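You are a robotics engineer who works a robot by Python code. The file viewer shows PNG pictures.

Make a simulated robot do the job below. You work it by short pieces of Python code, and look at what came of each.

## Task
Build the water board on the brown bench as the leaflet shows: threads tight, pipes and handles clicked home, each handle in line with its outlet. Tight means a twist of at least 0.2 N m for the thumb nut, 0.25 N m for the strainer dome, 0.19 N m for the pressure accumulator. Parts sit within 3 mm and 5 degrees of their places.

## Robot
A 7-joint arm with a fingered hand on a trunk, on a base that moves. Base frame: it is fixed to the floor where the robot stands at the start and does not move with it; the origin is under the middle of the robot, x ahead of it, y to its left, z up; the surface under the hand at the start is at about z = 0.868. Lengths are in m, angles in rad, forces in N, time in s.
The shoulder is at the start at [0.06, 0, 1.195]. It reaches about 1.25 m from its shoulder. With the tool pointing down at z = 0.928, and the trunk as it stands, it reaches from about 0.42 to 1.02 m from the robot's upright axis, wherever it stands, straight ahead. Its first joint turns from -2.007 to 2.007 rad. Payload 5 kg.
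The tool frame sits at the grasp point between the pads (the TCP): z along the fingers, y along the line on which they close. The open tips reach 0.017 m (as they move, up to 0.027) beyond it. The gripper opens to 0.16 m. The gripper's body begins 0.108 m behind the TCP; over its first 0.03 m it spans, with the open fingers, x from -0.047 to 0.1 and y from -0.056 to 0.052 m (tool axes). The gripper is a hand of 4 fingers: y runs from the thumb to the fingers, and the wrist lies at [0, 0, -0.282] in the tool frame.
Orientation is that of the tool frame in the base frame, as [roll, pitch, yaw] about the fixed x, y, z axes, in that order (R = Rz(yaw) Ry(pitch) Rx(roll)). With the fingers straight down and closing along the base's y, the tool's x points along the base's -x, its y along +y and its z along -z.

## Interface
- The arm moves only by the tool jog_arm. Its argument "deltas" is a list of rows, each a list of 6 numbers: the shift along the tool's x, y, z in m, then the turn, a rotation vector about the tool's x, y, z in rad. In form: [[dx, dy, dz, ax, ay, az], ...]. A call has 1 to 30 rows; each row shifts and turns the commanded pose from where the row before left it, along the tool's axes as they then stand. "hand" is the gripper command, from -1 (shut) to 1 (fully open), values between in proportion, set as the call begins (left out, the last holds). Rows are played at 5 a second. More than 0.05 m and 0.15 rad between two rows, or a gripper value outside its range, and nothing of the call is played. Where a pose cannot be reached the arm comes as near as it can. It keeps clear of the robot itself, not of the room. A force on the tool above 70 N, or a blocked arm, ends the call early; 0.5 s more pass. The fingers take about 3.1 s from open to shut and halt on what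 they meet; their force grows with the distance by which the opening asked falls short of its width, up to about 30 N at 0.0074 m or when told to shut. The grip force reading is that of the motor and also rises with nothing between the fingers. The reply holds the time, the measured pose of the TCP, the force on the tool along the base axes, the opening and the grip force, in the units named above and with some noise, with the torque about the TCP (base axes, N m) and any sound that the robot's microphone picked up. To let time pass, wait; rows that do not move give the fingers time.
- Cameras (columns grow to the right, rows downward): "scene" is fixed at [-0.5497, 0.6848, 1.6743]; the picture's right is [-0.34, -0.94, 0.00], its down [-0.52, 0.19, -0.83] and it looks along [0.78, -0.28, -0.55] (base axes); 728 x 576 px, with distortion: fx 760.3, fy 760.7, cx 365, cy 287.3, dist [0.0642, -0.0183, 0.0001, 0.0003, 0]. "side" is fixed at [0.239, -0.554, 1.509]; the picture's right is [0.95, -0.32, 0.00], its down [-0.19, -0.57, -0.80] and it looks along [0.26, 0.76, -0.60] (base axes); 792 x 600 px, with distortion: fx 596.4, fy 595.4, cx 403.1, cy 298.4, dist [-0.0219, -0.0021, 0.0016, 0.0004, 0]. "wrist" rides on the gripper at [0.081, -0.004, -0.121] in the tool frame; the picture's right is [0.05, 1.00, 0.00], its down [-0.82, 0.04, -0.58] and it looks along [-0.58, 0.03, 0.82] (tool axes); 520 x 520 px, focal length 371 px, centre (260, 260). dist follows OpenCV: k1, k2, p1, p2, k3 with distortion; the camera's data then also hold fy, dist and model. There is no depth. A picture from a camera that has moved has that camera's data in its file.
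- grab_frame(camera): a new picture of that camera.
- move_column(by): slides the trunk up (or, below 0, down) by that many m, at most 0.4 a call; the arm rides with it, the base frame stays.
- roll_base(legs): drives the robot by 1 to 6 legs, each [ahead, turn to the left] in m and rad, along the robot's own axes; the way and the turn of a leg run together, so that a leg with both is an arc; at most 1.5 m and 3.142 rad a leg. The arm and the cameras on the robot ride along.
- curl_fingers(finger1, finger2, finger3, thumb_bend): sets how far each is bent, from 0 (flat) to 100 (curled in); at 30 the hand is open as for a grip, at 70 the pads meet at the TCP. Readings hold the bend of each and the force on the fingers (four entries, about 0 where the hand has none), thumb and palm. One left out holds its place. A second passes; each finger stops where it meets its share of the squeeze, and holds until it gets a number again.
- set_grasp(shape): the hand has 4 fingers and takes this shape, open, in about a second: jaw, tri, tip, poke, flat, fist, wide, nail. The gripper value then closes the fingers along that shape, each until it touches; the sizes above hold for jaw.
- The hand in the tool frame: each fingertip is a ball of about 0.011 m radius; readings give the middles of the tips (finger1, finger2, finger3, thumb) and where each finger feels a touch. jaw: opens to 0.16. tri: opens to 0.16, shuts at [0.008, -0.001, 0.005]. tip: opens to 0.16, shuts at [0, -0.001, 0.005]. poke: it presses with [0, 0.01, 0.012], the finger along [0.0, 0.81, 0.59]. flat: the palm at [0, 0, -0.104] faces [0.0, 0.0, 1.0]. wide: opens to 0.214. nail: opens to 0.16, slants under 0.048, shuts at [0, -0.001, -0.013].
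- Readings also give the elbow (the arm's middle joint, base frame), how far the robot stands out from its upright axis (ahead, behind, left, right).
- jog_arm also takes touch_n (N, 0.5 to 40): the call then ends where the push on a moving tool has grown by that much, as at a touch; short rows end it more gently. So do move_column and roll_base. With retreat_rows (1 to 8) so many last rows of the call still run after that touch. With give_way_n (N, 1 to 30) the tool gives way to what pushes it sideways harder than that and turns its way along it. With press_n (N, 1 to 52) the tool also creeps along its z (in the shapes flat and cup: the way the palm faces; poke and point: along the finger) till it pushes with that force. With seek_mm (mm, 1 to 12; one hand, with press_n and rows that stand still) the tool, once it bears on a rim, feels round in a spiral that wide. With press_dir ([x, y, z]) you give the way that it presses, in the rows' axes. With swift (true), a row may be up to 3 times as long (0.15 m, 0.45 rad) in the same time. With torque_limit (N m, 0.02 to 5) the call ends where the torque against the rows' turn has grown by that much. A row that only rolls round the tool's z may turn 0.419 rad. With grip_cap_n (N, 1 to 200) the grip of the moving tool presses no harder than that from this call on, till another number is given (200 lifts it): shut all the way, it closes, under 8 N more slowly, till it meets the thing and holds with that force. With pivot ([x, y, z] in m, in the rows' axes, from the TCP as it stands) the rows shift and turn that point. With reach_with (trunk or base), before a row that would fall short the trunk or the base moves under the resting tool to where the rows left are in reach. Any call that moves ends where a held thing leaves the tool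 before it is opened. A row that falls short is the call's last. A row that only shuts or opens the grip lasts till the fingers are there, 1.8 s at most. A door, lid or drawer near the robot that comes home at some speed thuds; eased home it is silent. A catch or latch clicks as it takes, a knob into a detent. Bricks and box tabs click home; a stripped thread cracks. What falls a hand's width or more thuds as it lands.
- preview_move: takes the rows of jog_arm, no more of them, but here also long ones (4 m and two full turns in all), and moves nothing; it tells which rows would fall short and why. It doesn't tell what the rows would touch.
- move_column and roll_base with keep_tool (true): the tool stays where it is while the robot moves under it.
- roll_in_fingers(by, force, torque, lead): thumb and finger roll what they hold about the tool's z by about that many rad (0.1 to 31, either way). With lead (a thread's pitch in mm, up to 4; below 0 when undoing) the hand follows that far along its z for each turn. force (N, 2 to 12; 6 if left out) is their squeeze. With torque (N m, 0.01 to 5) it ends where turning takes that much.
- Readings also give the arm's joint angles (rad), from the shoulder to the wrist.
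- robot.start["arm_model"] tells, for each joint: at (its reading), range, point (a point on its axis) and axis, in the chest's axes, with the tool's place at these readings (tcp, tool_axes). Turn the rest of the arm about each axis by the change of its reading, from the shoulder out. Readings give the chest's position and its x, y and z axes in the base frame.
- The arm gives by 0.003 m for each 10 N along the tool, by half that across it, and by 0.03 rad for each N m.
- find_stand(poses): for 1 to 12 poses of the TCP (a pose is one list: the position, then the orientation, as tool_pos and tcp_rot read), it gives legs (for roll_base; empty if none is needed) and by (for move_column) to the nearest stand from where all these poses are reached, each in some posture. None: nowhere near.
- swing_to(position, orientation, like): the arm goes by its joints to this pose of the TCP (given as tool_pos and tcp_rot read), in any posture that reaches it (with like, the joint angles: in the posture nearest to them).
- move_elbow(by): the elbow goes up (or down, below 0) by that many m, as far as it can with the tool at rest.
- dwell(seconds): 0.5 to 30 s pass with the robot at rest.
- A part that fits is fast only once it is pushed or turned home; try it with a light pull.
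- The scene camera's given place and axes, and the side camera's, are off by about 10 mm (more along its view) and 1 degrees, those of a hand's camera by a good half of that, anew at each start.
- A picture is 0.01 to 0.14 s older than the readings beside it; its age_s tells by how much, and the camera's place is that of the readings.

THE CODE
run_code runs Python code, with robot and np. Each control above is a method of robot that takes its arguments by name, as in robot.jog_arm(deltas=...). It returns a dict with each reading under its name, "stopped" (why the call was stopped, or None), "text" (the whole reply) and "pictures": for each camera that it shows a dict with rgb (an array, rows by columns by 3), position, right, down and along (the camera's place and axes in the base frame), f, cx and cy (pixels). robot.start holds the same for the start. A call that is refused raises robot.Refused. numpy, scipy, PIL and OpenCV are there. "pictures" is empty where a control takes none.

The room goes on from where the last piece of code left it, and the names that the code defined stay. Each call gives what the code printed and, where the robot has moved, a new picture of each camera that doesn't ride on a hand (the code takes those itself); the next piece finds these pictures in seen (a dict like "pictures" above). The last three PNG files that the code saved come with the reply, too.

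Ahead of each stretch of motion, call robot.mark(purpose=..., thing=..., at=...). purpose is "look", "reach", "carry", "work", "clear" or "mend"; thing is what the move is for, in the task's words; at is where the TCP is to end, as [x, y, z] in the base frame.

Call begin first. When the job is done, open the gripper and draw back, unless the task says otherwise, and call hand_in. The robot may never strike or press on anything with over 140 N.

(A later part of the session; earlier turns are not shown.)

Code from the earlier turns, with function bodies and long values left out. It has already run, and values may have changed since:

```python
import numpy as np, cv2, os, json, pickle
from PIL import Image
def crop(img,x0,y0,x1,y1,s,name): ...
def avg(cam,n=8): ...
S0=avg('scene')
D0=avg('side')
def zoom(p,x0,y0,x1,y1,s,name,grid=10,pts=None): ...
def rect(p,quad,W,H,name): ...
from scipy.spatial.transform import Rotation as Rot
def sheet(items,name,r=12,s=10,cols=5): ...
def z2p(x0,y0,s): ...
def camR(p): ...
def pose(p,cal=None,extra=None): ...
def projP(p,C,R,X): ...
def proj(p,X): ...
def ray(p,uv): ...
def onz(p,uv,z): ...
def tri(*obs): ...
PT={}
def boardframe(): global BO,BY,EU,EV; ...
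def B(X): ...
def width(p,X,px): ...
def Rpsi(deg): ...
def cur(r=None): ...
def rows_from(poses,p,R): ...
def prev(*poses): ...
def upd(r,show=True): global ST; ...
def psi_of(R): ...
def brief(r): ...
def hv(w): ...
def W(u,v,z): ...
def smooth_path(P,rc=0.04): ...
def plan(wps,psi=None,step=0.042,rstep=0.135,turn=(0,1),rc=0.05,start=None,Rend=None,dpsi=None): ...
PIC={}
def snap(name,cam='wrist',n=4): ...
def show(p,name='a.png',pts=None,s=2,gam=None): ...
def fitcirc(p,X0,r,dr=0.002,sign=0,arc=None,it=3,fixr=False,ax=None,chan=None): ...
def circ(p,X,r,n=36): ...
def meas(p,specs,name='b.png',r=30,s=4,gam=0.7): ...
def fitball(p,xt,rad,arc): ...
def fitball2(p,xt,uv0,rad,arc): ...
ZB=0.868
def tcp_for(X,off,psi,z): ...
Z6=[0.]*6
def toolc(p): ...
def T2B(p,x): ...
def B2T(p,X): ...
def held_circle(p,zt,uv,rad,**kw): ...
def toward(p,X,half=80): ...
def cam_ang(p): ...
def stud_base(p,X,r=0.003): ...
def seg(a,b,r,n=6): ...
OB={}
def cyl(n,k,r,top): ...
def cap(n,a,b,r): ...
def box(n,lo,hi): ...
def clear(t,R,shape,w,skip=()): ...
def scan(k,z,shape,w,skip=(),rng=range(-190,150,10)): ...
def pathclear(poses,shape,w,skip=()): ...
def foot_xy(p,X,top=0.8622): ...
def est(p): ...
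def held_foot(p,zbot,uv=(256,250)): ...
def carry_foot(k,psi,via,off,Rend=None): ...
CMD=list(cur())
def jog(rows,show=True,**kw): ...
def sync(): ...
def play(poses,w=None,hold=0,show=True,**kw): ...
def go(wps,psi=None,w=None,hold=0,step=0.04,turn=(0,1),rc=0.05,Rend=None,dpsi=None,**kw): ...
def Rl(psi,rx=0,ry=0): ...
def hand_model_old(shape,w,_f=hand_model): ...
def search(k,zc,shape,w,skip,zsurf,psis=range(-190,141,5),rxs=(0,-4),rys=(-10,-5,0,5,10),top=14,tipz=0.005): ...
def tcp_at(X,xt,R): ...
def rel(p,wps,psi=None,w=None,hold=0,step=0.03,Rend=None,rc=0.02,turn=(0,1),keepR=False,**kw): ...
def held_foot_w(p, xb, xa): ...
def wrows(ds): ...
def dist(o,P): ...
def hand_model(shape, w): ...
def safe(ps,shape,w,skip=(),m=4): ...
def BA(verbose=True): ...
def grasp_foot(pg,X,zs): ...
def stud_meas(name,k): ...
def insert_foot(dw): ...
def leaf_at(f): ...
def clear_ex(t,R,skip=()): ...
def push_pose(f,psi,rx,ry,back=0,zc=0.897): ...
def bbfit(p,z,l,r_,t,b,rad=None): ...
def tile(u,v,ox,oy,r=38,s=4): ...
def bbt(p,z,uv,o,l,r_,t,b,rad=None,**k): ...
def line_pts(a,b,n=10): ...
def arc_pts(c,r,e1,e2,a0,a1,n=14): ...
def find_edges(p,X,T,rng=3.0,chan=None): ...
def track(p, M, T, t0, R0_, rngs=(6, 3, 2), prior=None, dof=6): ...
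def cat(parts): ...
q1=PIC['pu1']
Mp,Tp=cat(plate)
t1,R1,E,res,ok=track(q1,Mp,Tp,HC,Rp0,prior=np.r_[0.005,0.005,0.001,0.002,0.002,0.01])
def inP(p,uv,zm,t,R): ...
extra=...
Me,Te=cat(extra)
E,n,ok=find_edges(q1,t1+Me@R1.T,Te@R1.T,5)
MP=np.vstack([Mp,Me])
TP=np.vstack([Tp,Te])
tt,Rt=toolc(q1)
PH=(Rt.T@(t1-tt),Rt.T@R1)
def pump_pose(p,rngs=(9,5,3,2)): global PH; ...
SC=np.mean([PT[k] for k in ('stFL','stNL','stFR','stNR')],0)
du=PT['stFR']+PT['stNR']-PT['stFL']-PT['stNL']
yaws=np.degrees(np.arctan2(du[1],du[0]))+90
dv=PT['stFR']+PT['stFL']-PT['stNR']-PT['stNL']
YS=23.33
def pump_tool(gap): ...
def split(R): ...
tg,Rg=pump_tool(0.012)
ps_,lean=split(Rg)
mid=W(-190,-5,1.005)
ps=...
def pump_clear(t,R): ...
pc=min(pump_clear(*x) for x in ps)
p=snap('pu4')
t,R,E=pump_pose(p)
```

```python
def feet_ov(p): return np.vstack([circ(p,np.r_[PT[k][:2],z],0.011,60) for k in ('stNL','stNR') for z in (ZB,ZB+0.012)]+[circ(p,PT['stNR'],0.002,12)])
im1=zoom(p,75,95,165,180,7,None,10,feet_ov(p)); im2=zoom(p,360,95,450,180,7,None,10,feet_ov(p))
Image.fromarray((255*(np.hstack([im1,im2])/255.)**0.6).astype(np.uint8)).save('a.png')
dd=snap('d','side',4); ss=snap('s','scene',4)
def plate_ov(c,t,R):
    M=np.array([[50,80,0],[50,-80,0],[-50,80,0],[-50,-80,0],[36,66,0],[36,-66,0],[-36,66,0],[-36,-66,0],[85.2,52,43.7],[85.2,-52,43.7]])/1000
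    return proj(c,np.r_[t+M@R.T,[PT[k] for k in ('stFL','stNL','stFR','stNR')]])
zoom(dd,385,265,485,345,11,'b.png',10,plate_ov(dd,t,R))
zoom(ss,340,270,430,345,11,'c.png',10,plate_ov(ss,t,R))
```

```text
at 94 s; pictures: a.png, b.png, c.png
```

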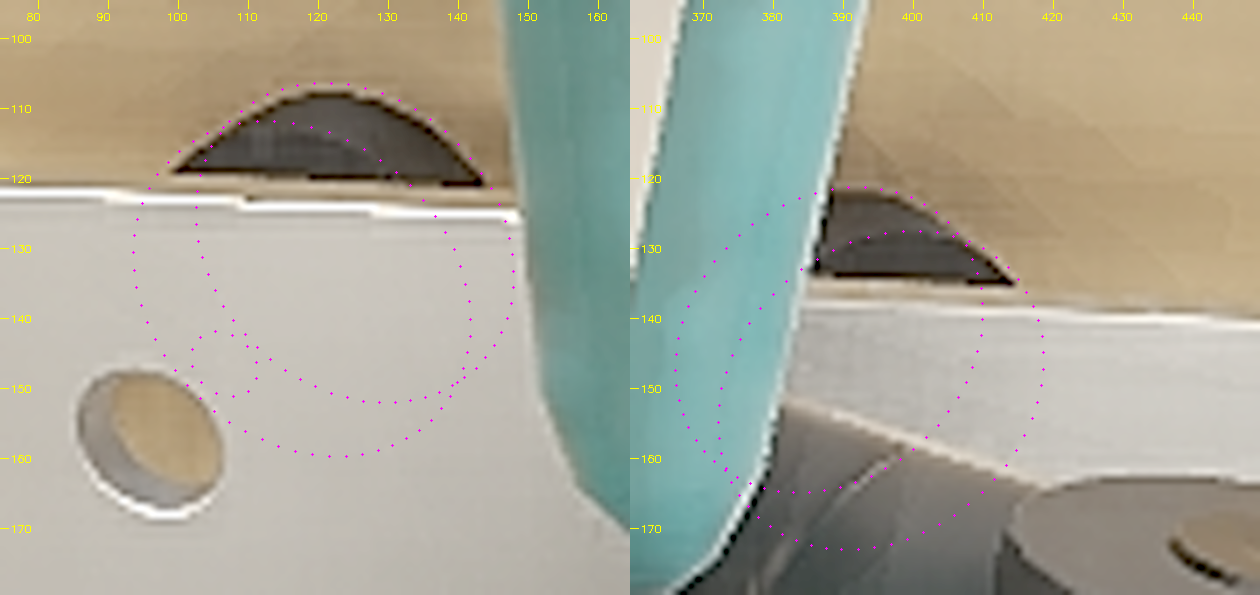

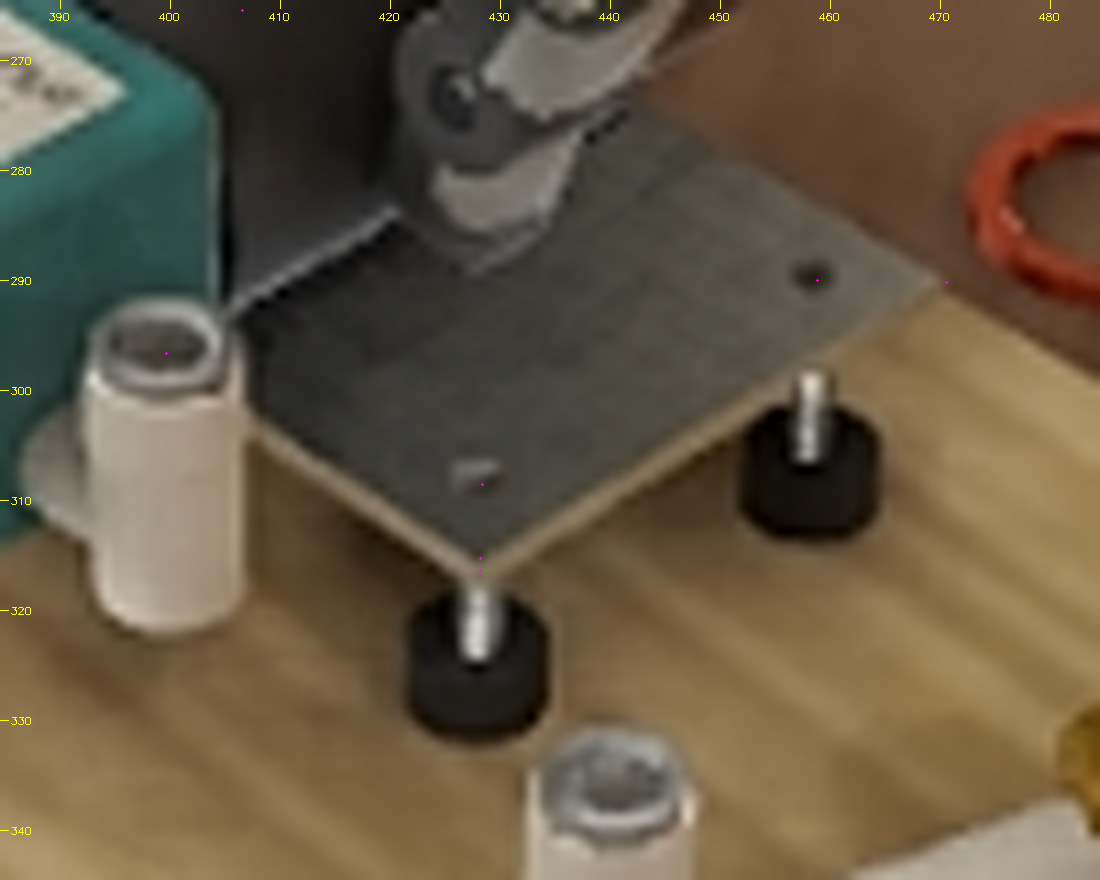

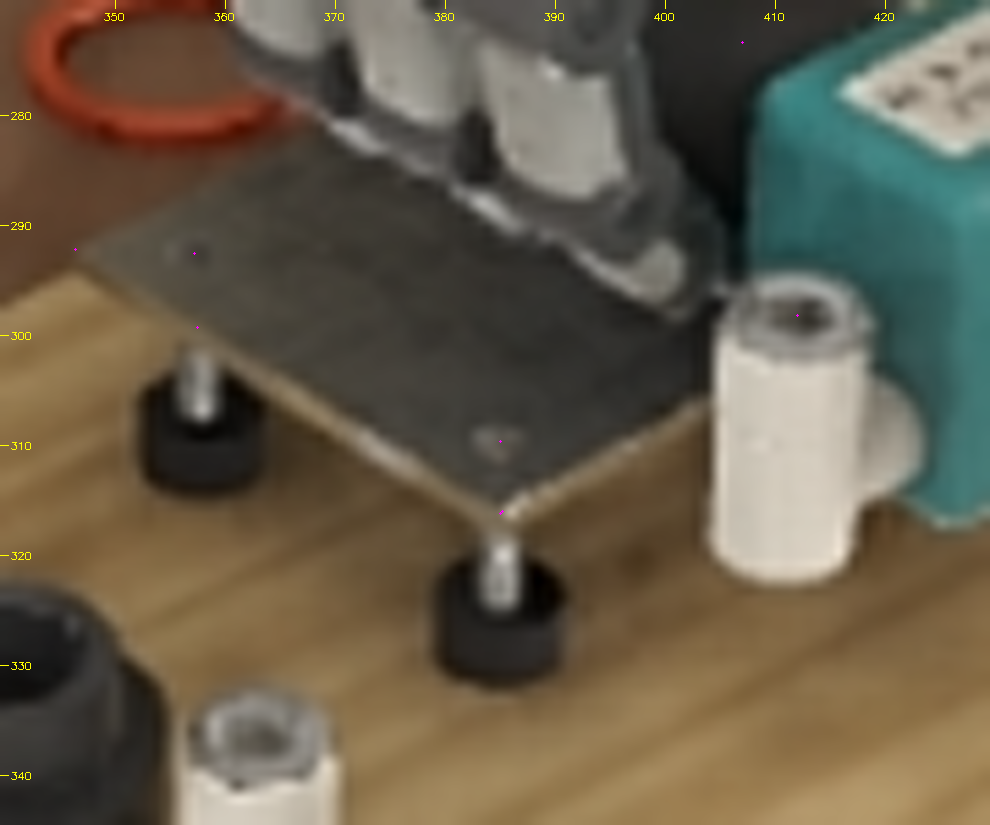

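```python
def move_to(p,tg,Rg,n=2,**kw):
    t,R=toolc(p); rv=Rot.from_matrix(R.T@Rg).as_rotvec()
    ps=[(t+(tg-t)*f,R@Rot.from_rotvec(rv*f).as_matrix()) for f in np.linspace(0,1,n+1)[1:]]
    return jog(rows_from(ps,t,R),**kw)
tg,Rg=pump_tool(0.003)
r=move_to(p,tg+[0.0002,0,0],Rg,2)
p=snap('pu5'); t,R,E=pump_pose(p); print(t,SC,np.degrees(Rot.from_matrix(R).as_euler('xyz')))
im1=zoom(p,75,95,165,180,7,None,10,feet_ov(p)); im2=zoom(p,360,95,450,180,7,None,10,feet_ov(p))
Image.fromarray((255*(np.hstack([im1,im2])/255.)**0.6).astype(np.uint8)).save('a.png')
print('hole bottom px',proj(p,t+R@[0.036,0.066,-0.004]),'stud px',proj(p,PT['stNR']))
```

```text
t 95.1 p [0.5136 0.2188 0.9365] psi 23.8 z [-0.0405 -0.0196 -0.999 ] F [-0.2, 0.2, -9.4] T [0.11, -0.19, 0.0] w 0.0507 g 29.4 stop: None
   extra {'touch': [[0.0295, 0.0276, 0.0047], [-0.0001, 0.027, 0.0048], [-0.0299, 0.0276, 0.0041], [-0.0006, -0.0294, 0.0035]], "joints allow a turn about the tool's z of": [5.585, -2.443]}
   meas-cmd [ 1.3 -1.1 -0.8] [-0.002  -0.0039 -0.0031]
in hand [-12.   -1.6  32.9] tilt deg [-0.08  2.65 -0.34] res 0.25 0.73 94
[0.5236 0.2232 0.9042] [0.522  0.2231 0.8957] [  -0.0837    0.153  -156.4217]
hole bottom px [100.0877 154.9168] stud px [105.1766 147.701 ]
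at 95 s; pictures: scene, side, a.png
```

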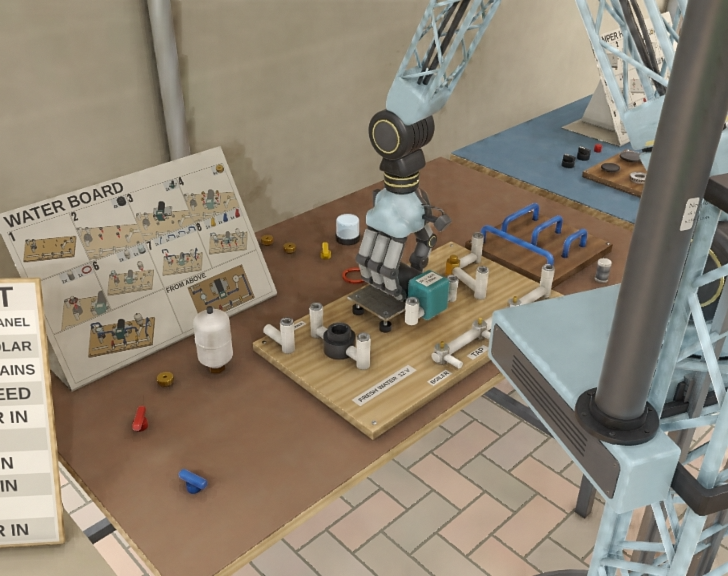

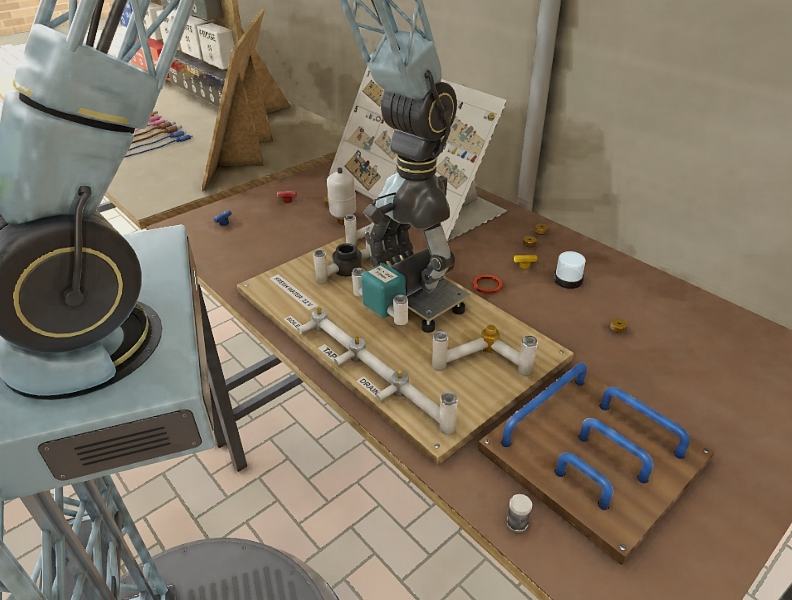

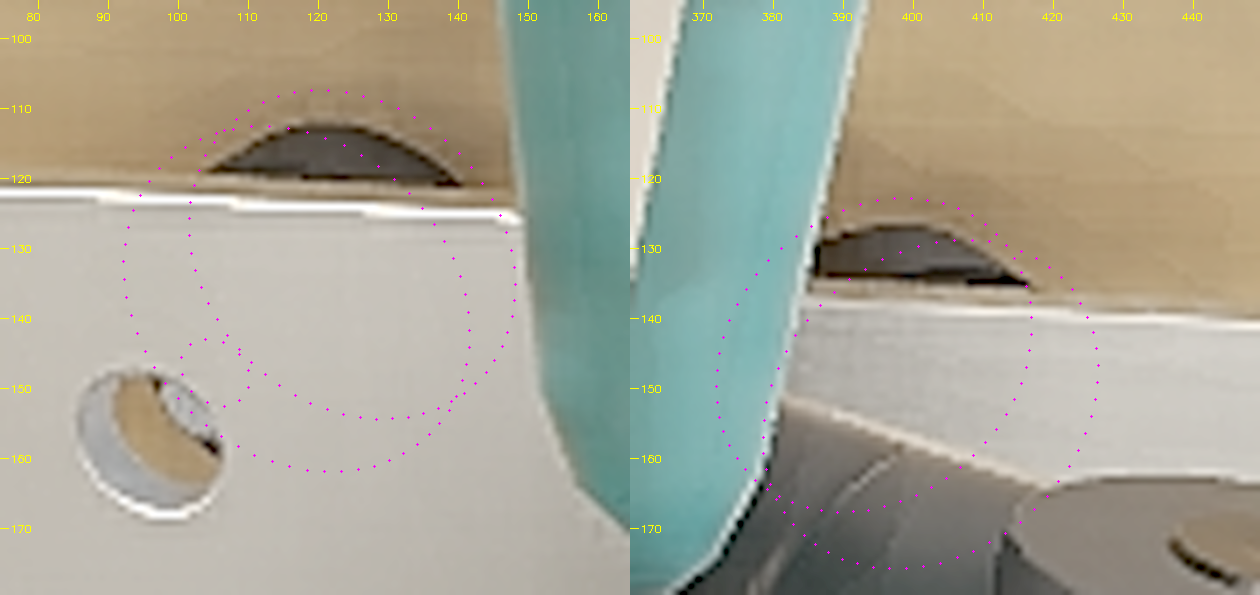

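```python
r=jog(wrows([[0,0,-0.002]]*3+[[0,0,-0.003]]*6),touch_n=6)
p=snap('pu6'); t,R,E=pump_pose(p); print(t,SC,np.degrees(Rot.from_matrix(R).as_euler('xyz')))
show(p,gam=0.8,pts=[])
dd=snap('d','side',4); zoom(dd,385,265,485,345,8,'b.png',10)
```

```text
t 97.6 p [0.5123 0.2217 0.9173] psi 23.8 z [-0.0433 -0.0208 -0.9988] F [-0.8, 0.1, -10.4] T [0.06, -0.13, -0.03] w 0.0507 g 29.8 stop: stopped in row 9: the force on the tool changed by as much as was asked; the commanded pose now lies on the row's line, as far along as the tool got
   extra {'touch': [[0.0301, 0.0277, 0.0047], [-0.0002, 0.0265, 0.005], [-0.0301, 0.0273, 0.0046], [-0.0009, -0.0292, 0.0027]], "joints allow a turn about the tool's z of": [5.585, -2.443], 'stopped in row 9': "the force on the tool changed by as much as was asked; the commanded pose now lies on the row's line, as far along as the tool got"}
   meas-cmd [-0.3  2.1  4.2] [-0.0015  0.0001 -0.0013]
in hand [-12.   -1.7  32.8] tilt deg [-0.11  2.69 -0.32] res 0.25 0.7 89
[0.5231 0.2236 0.8839] [0.522  0.2231 0.8957] [   0.0269   -0.0104 -156.4612]
at 98 s; pictures: scene, side, a.png, b.png
```

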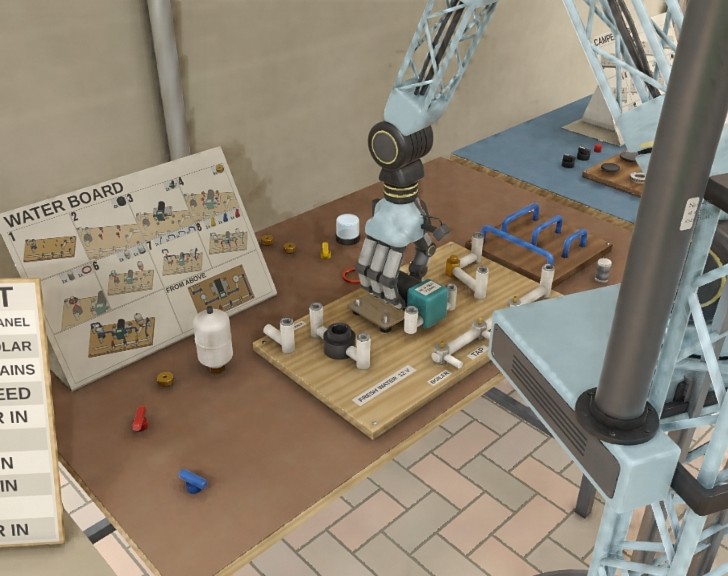

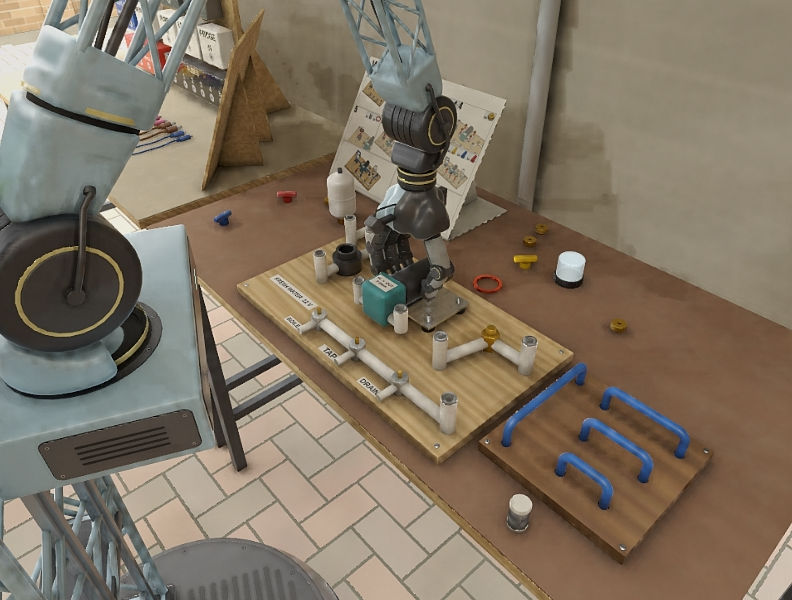

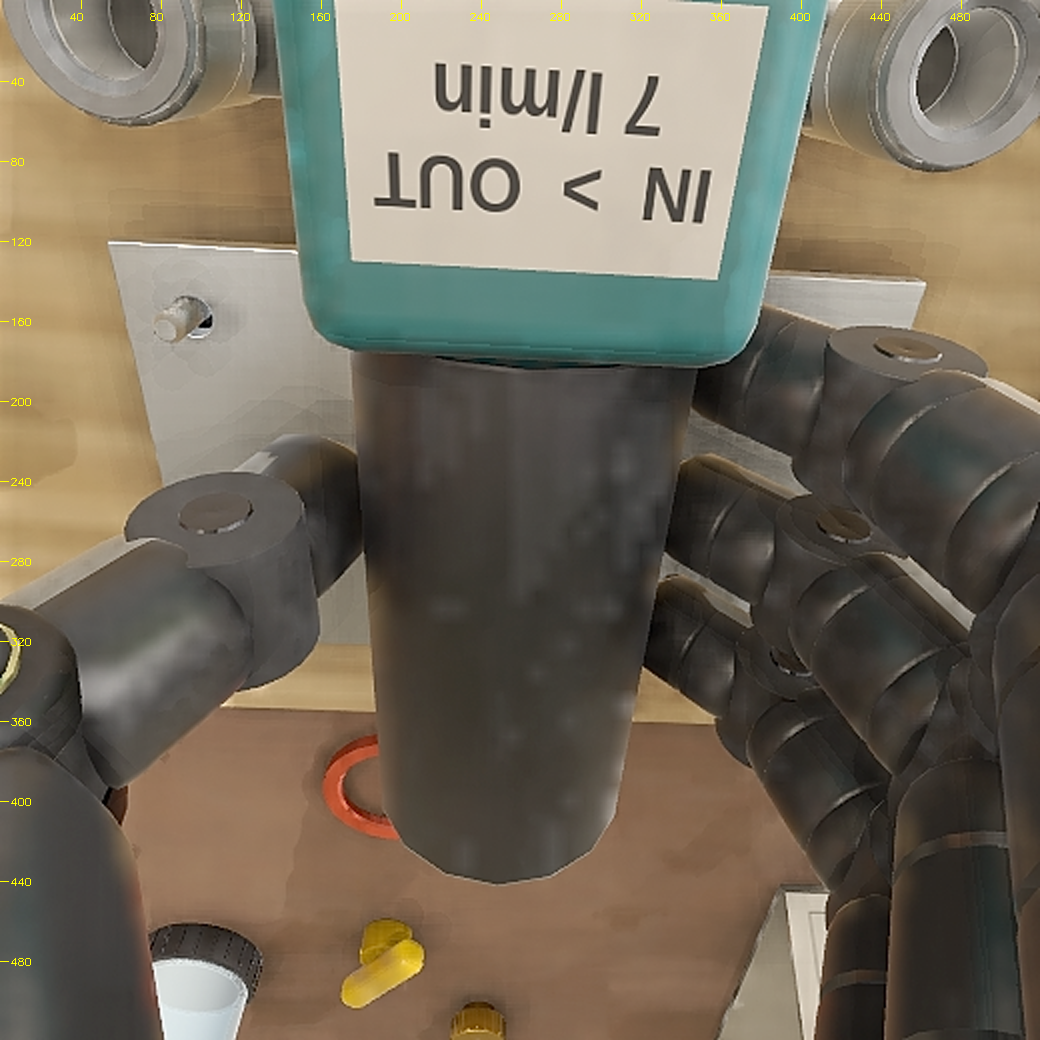

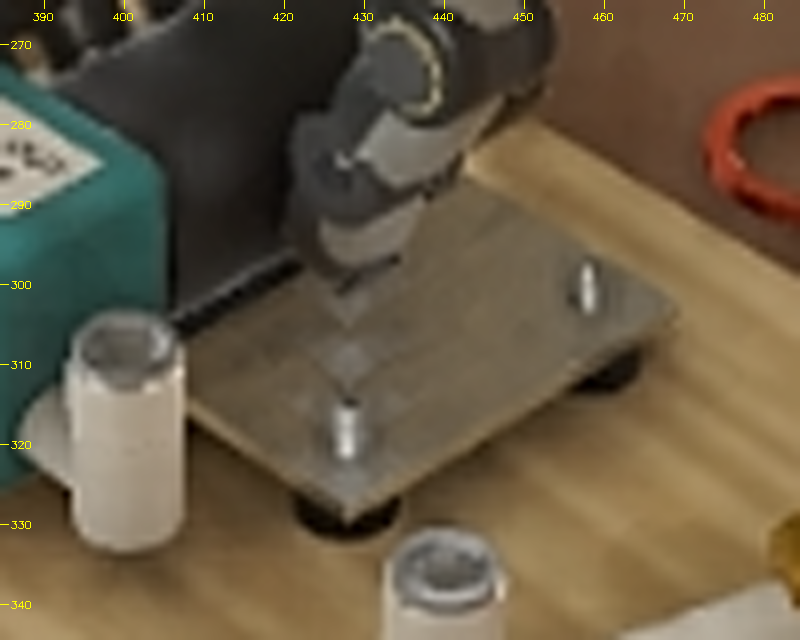

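```python
robot.mark(purpose='clear',thing='pump',at=(CMD[0]+[0,0,0.08]).tolist())
r=jog([Z6],hand=hv(0.074))
cap('motor',(0,30,915.5),(0,92,915.5),28.5); box('motorend',(-20,90,890),(20,120,936)); box('head',(-31,-44,884),(31,6,947)); box('plate',(-80,8,868),(80,108,884))
cyl('pL',(-52,-27),11.5,928); cyl('pR',(52,-27),11.5,928); cap('pLp',(-52,-27,900),(52,-27,900),9)
for k in ('stFL','stNL','stFR','stNR'): OB.pop(k+'_f',None)
for k in ['n1','n2','n3','n4']: cyl(k,k,13.5,865)
for k in ['stFR','stNR','stFL','stNL']: scan(k,0.904,'tip',0.04,skip=(k,'plate','board'),rng=range(-200,125,10))
for k in ['n1','n2','n3','n4']: scan(k,0.8695,'tip',0.04,skip=(k,),rng=range(-200,145,10))
zoom(PIC['f2a'],60,375,160,470,9,'a.png',0); zoom(PIC['pu4'],215,455,275,520,12,'b.png',0)
```

```text
t 98.9 p [0.5115 0.2193 0.9175] psi 23.8 z [-0.0433 -0.0208 -0.9988] F [0.4, -0.6, 0.5] T [0.0, -0.01, 0.01] w 0.0732 g 0.1 stop: None
   extra {'mean force': [0.65, 0.48, -1.56], "joints allow a turn about the tool's z of": [5.585, -2.443]}
   meas-cmd [-0.8 -2.4  0.2] [-0.  0. -0.]
stFR az 19 -200:-14(tee) -190:-16(teen) -180:-8(motorend) -170:-12(motor) -160:-15(motor) -150:-16(motor) -140:-14(motor) -130:-12(motor) -120:-8(motor) -110:-4(motor) -100:2(motor) -90:8(motor) -80:15(motor) -70:22(motor) -60:22(stNR) -50:22(motorend) -40:13(motorend) -30:4(motorend) -20:-8(motorend) -10:-14(motorend) 0:-18(motor) 10:-20(motor) 20:-22(motor) 30:-28(motor) 40:-33(motor) 50:-36(motor) 60:-23(motor) 70:-32(head) 80:-33(motor) 90:-33(motor) 100:-34(head) 110:-14(head) 120:-23(pR)
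stNR az 18 -200:-10(sAccIn) -190:-10(motor) -180:-13(motor) -170:-20(sAccIn) -160:-16(motor) -150:-14(tee) -140:-12(head) -130:-18(head) -120:-16(head) -110:-14(tee) -100:-8(pR) -90:-13(pR) -80:-15(pR) -70:-11(pR) -60:-13(motor) -50:-27(motor) -40:-36(motor) -30:-31(motor) -20:-25(motor) -10:-31(motor) 0:-35(motor) 10:-31(motor) 20:-25(motor) 30:-32(head) 40:-27(head) 50:-18(head) 60:-22(head) 70:-32(head) 80:-27(head) 90:-22(head) 100:-13(head) 110:-11(head) 120:-3(v2s)
stFL az 32 -200:-28(head) -190:-28(motor) -180:-35(motor) -170:-31(motor) -160:-25(motor) -150:-21(motor) -140:-19(motor) -130:-16(motor) -120:-14(motorend) -110:-4(motorend) -100:7(motorend) -90:16(motorend) -80:24(stNL) -70:22(stNL) -60:19(motor) -50:12(motor) -40:6(motor) -30:-0(motor) -20:-6(motor) -10:-10(motor) 0:-13(sStrIn) 10:-18(sStrIn) 20:-16(motor) 30:-15(motor) 40:-22(sStrIn) 50:-13(neck) 60:-14(neck) 70:-15(str) 80:-15(str) 90:-3(str) 100:-12(pL) 110:-15(pL) 120:-22(head)
stNL az 34 -200:-30(head) -190:-20(head) -180:-21(head) -170:-31(head) -160:-30(head) -150:-27(motor) -140:-33(motor) -130:-36(motor) -120:-26(motor) -110:-27(motor) -100:-33(motor) -90:-35(motor) -80:-22(motor) -70:-8(motor) -60:-13(pL) -50:-15(pL) -40:-12(pL) -30:-16(sStrIn) -20:-14(head) -10:-16(neck) 0:-28(neck) 10:-15(str) 20:-15(str) 30:-25(neck) 40:-23(neck) 50:-14(str) 60:-16(sStrOut) 70:-13(sStrOut) 80:2(motor) 90:8(v1) 100:-7(v1s) 110:-3(pL) 120:-13(head)
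n1 az 58 -200:-32(acc) -190:-37(acc) -180:-22(acc) -170:-17(acc) -160:-32(acc) -150:-37(acc) -140:-24(acc) -130:-12(acc) -120:-6(leaflet) -110:-17(leaflet) -100:-14(leaflet) -90:-16(leaflet) -80:-18(leaflet) -70:-15(leaflet) -60:-16(leaflet) -50:-17(leaflet) -40:-15(leaflet) -30:-15(leaflet) -20:-12(leaflet) -10:-5(acc) 0:-9(acc) 10:-10(acc) 20:-6(acc) 30:-1(red) 40:-13(red) 50:-13(red) 60:5(red) 70:-5(red) 80:-13(red) 90:-1(red) 100:9(accv) 110:15(accv) 120:10(acc) 130:2(acc) 140:-8(acc)
n2 az 26 -200:-27(wall) -190:-36(wall) -180:-43(wall) -170:-47(wall) -160:-48(wall) -150:-47(wall) -140:-43(wall) -130:-36(wall) -120:-44(wall) -110:-56(wall) -100:-65(wall) -90:-70(wall) -80:-72(wall) -70:-70(wall) -60:-71(wall) -50:-72(wall) -40:-69(wall) -30:-62(wall) -20:-53(wall) -10:-40(wall) 0:-24(wall) 10:-21(wallpipe) 20:-19(wallpipe) 30:-5(wall) 40:-3(wall) 50:-0(wall) 60:-2(wall) 70:-3(wall) 80:-3(wall) 90:-2(wall) 100:-4(wall) 110:-5(wall) 120:-5(wall) 130:-8(yel) 140:-3(wall)
n3 az 25 -200:-14(dome) -190:-27(dome) -180:-15(dome) -170:-17(dome) -160:-27(dome) -150:-11(dome) -140:9(dome) -130:23(wall) -120:15(wall) -110:3(wall) -100:-6(wall) -90:-11(wall) -80:-13(wall) -70:-11(wall) -60:-12(wall) -50:-13(wall) -40:-10(wall) -30:-4(wall) -20:6(wall) -10:12(leafbase) 0:12(leafbase) 10:12(leafbase) 20:12(leafbase) 30:12(leafbase) 40:12(leafbase) 50:12(leafbase) 60:13(leafbase) 70:12(leaflet) 80:18(n2) 90:12(n2) 100:2(yel) 110:-13(yel) 120:-11(yel) 130:-5(yel) 140:-2(yel)
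n4 az 4 -200:30(rack) -190:43(rack) -180:58(rack) -170:64(dome) -160:67(dome) -150:72(dome) -140:78(dome) -130:86(dome) -120:85(board) -110:80(board) -100:76(board) -90:72(board) -80:70(board) -70:70(board) -60:66(dome) -50:51(dome) -40:32(dome) -30:12(dome) -20:-3(dome) -10:-6(dome) 0:5(dome) 10:-5(dome) 20:-5(dome) 30:8(dome) 40:28(dome) 50:29(board) 60:15(board) 70:4(board) 80:-2(board) 90:-4(board) 100:2(board) 110:-2(board) 120:-4(board) 130:5(board) 140:14(rack)
at 99 s; pictures: scene, side, a.png, b.png
```

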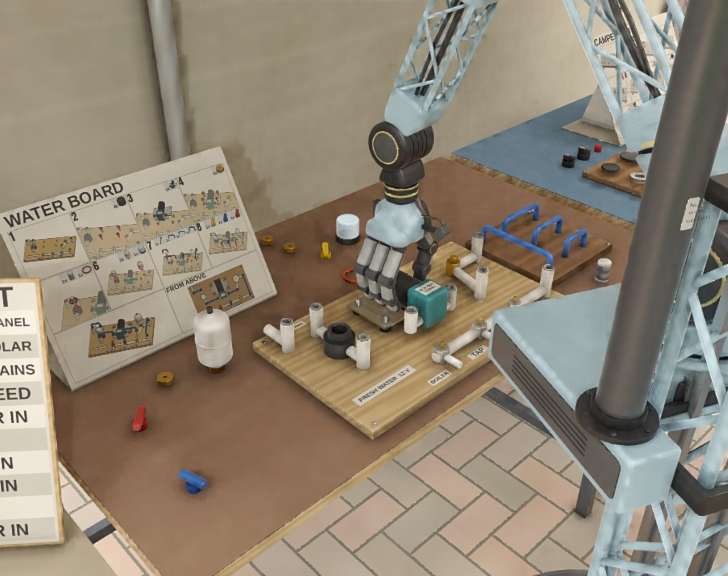

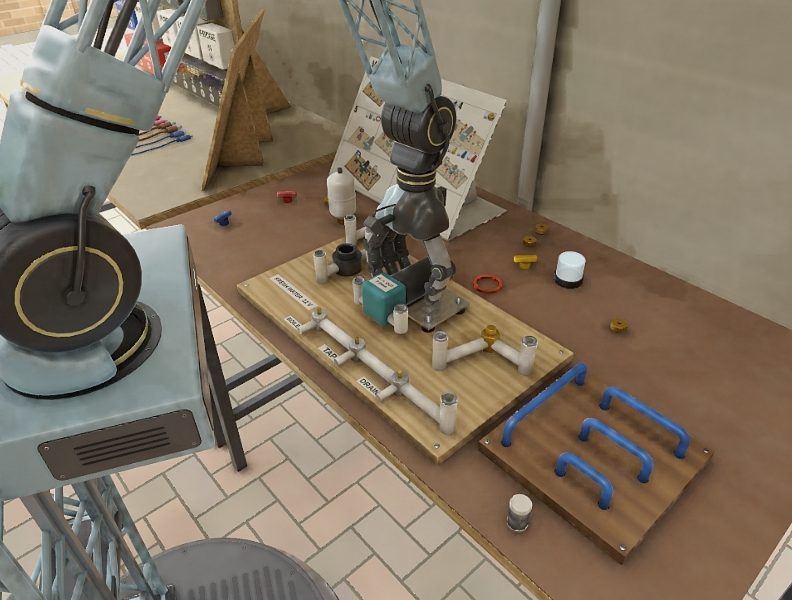

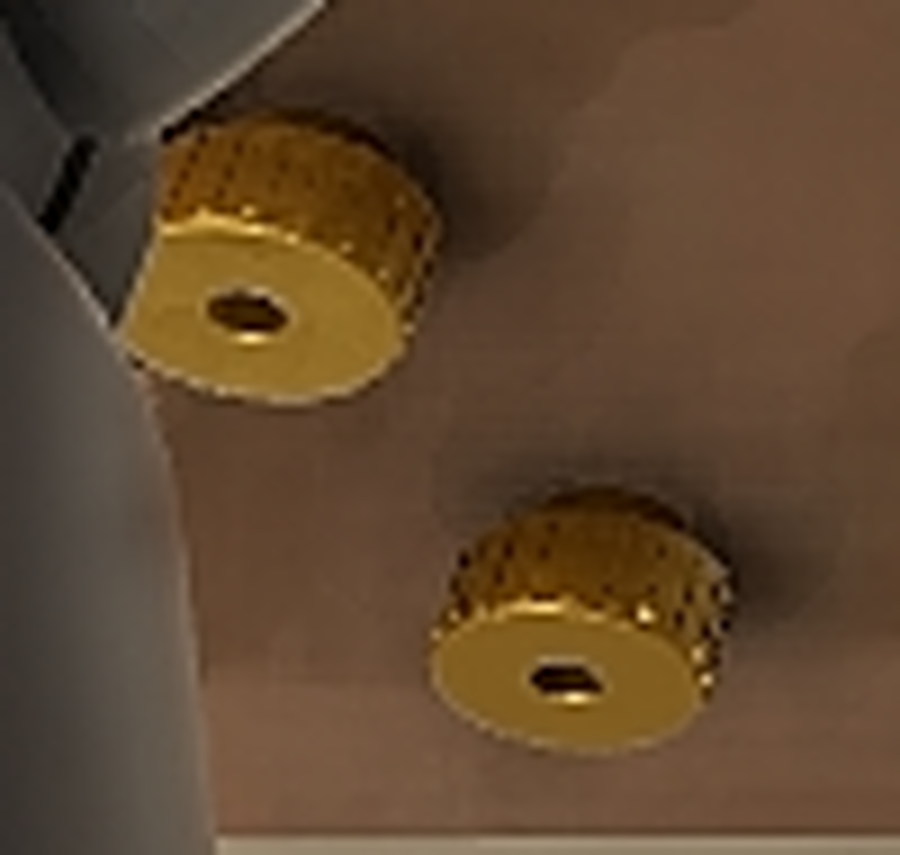

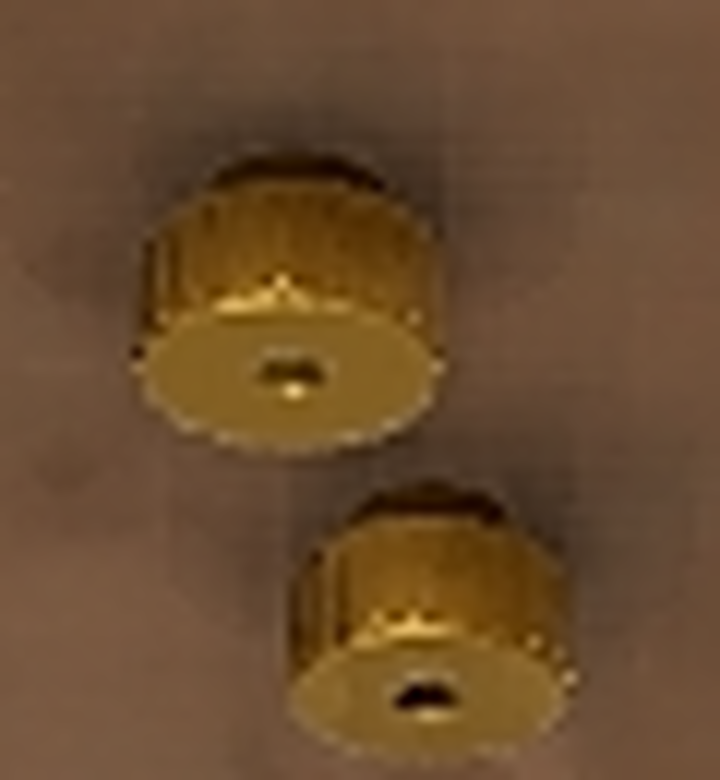

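```python
print(os.listdir('.'))
def plane_of(p,a,b):
    C,d=ray(p,np.array([a,b],float)); n=np.cross(d[0],d[1]); return n/np.linalg.norm(n),C
n1_,C1=plane_of(S0,(158,5),(178,150)); n2_,C2=plane_of(D0,(550,5),(525,195))
for z in (0.9,1.2):
    xy=np.linalg.solve(np.array([n1_[:2],n2_[:2]]),[n1_@C1-n1_[2]*z,n2_@C2-n2_[2]*z]); print('wall pipe',B(np.r_[xy,z]))
sync()
gn=tcp_for(PT['n4'],(0,-0.001),-65,0.8697)
t=CMD[0].copy()
ps=plan([t+[0.002,0,0.085],gn+[0,0,0.125],gn+[0,0,0.085]],psi=-65,start=tuple(CMD),turn=(0.2,0.95),rc=0.045)
safe(ps[2:],'jaw',0.074,skip=('motor','motorend','head','plate','stFR','stFL','stNL','stNR'))
print([clear(*x,'jaw',0.074) for x in ps[:7]])
robot.mark(purpose='reach',thing='thumb nut',at=gn.tolist())
r=play(ps)
r=upd(robot.set_grasp(shape='tip'))
p=snap('n4a'); show(p,gam=0.8)
```

```text
['now.json', '.link', '.new', 'a.png', '.mark', 'c.png', 'start.pkl', '.shown', 'printed.txt', 'w0.png', 'pics', 'b.png']
wall pipe [-141.4752  541.5059  900.    ]
wall pipe [-140.4093  541.1148 1200.    ]
clearance (31.5, 'pL')
[(9.4, 'head'), (22.1, 'head'), (41.8, 'motor'), (40.3, 'motor'), (41.4, 'motor'), (47.9, 'motor'), (56.9, 'motorend')]
t 102.6 p [0.829  0.0593 0.9557] psi -65.0 z [ 0.0033  0.0015 -1.    ] F [0.3, 0.0, -0.2] T [0.01, 0.01, -0.02] w 0.0732 g 0.0 stop: None
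   extra {"joints allow a turn about the tool's z of": [4.014, -3.316]}
   meas-cmd [ 0.1 -0.2  1. ] [-0.0036  0.     -0.0009]
   err mm [ 0.1 -0.2  1. ] rows 16
t 103.5 p [0.8293 0.0596 0.9557] psi -65.1 z [ 0.0033  0.0015 -1.    ] F [0.1, 0.0, 0.3] T [-0.04, -0.01, -0.01] w 0.1598 g 0.1 stop: None
at 103 s; pictures: scene, side, a.png
```

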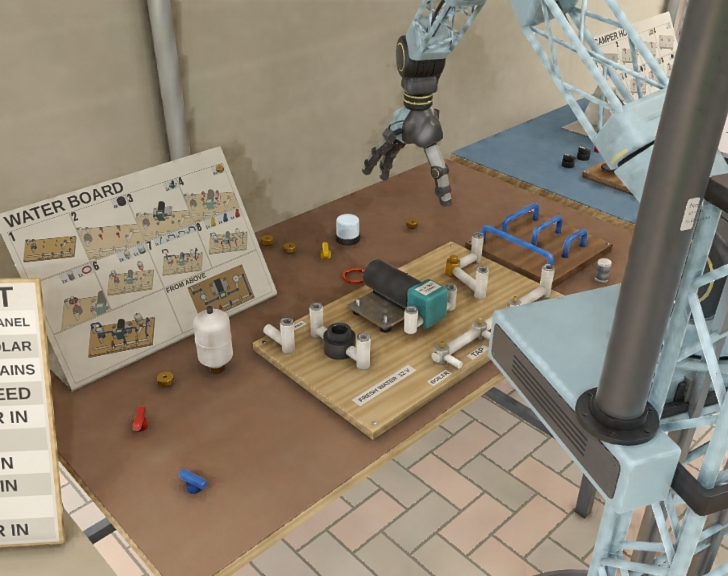

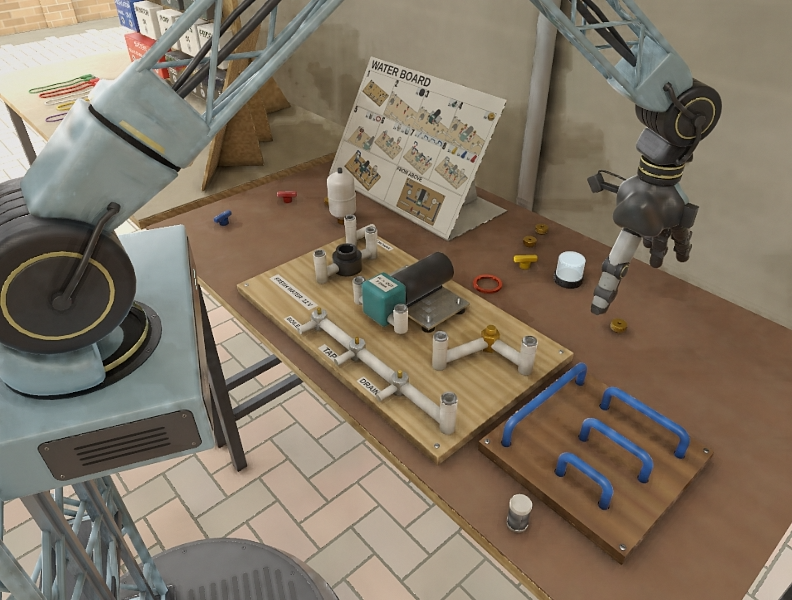

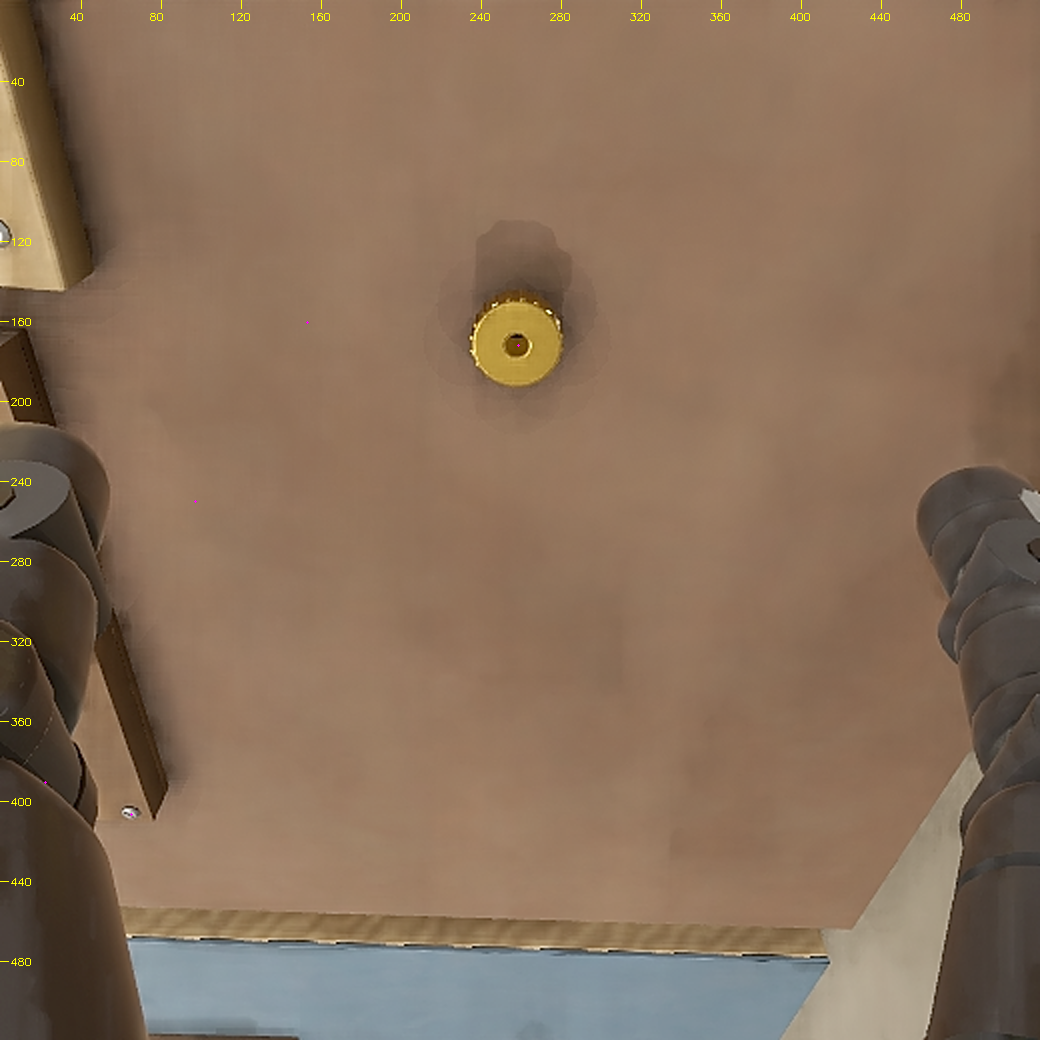

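```python
box('wall',(-2000,550,0),(2000,900,3000)); cyl('wallpipe',(-141,541),25,3000)
def nut_xy(p,X,top=0.8653):
    X0=np.r_[X[:2],top]; a=toward(p,X0,0)[0]
    X1,r1,res,E1=fitcirc(p,X0,0.013,dr=0.003,arc=(a+100,a+260),chan=(-0.5,-1,1.2),it=4)
    X2,r2,res2,E2=fitcirc(p,X1,0.0031,dr=0.001,sign=1)
    return X1,X2,r1,r2,np.r_[E1,E2]
X1,X2,r1,r2,E=nut_xy(p,PT['n4']); print(X1,X2,r1,r2)
gn=tcp_for(X2,(0,-0.0012),-65,0.8700)
r=rel(p,[gn+[0,0,0.04],gn],psi=-65,w=0.041,step=0.008,hold=1)
p=snap('n4b'); X1,X2,r1,r2,E=nut_xy(p,X2); print(X1,X2,r1,r2,B2T(p,X1),B2T(p,X2),toolc(p)[0]); print(r['fingertips'])
zoom(p,130,160,390,360,4,'a.png',20,E)
dd=snap('hd','side',4); ss=snap('hs','scene',4)
Hm=hand_model('tip+',0.041); HP=np.array([T2B(p,x[:3]/1000) for x in Hm[:44]])
zoom(dd,560,200,740,360,6,'b.png',10,proj(dd,HP)); zoom(ss,340,120,480,250,7,'c.png',10,proj(ss,HP))
```

```text
[0.8276 0.0591 0.8653] [0.8279 0.0588 0.8653] 0.013286407699249166 0.0032345515880115782
t 106.3 p [0.8308 0.0601 0.8698] psi -65.1 z [ 0.0006  0.0025 -1.    ] F [0.1, 0.2, 0.3] T [-0.04, 0.0, -0.01] w 0.0392 g 0.0 stop: None
   extra {"joints allow a turn about the tool's z of": [4.014, -3.316]}
   meas-cmd [ 1.3  1.  -0. ] [-0.003   0.0016  0.0017]
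   err mm [ 1.8  0.8 -0.2]
[0.8276 0.0605 0.8653] [0.8283 0.0593 0.8653] 0.013470880542140079 0.0031780954590887975 [ 0.0022 -0.0031  0.0045] [ 0.0008 -0.0029  0.0045] [0.8313 0.0598 0.8698]
[[0.0308, 0.1241, -0.0143], [0.0003, 0.0263, 0.0051], [-0.0298, 0.1239, -0.014], [-0.0002, -0.0327, 0.0037]]
at 106 s; pictures: scene, side, a.png, b.png, c.png
```

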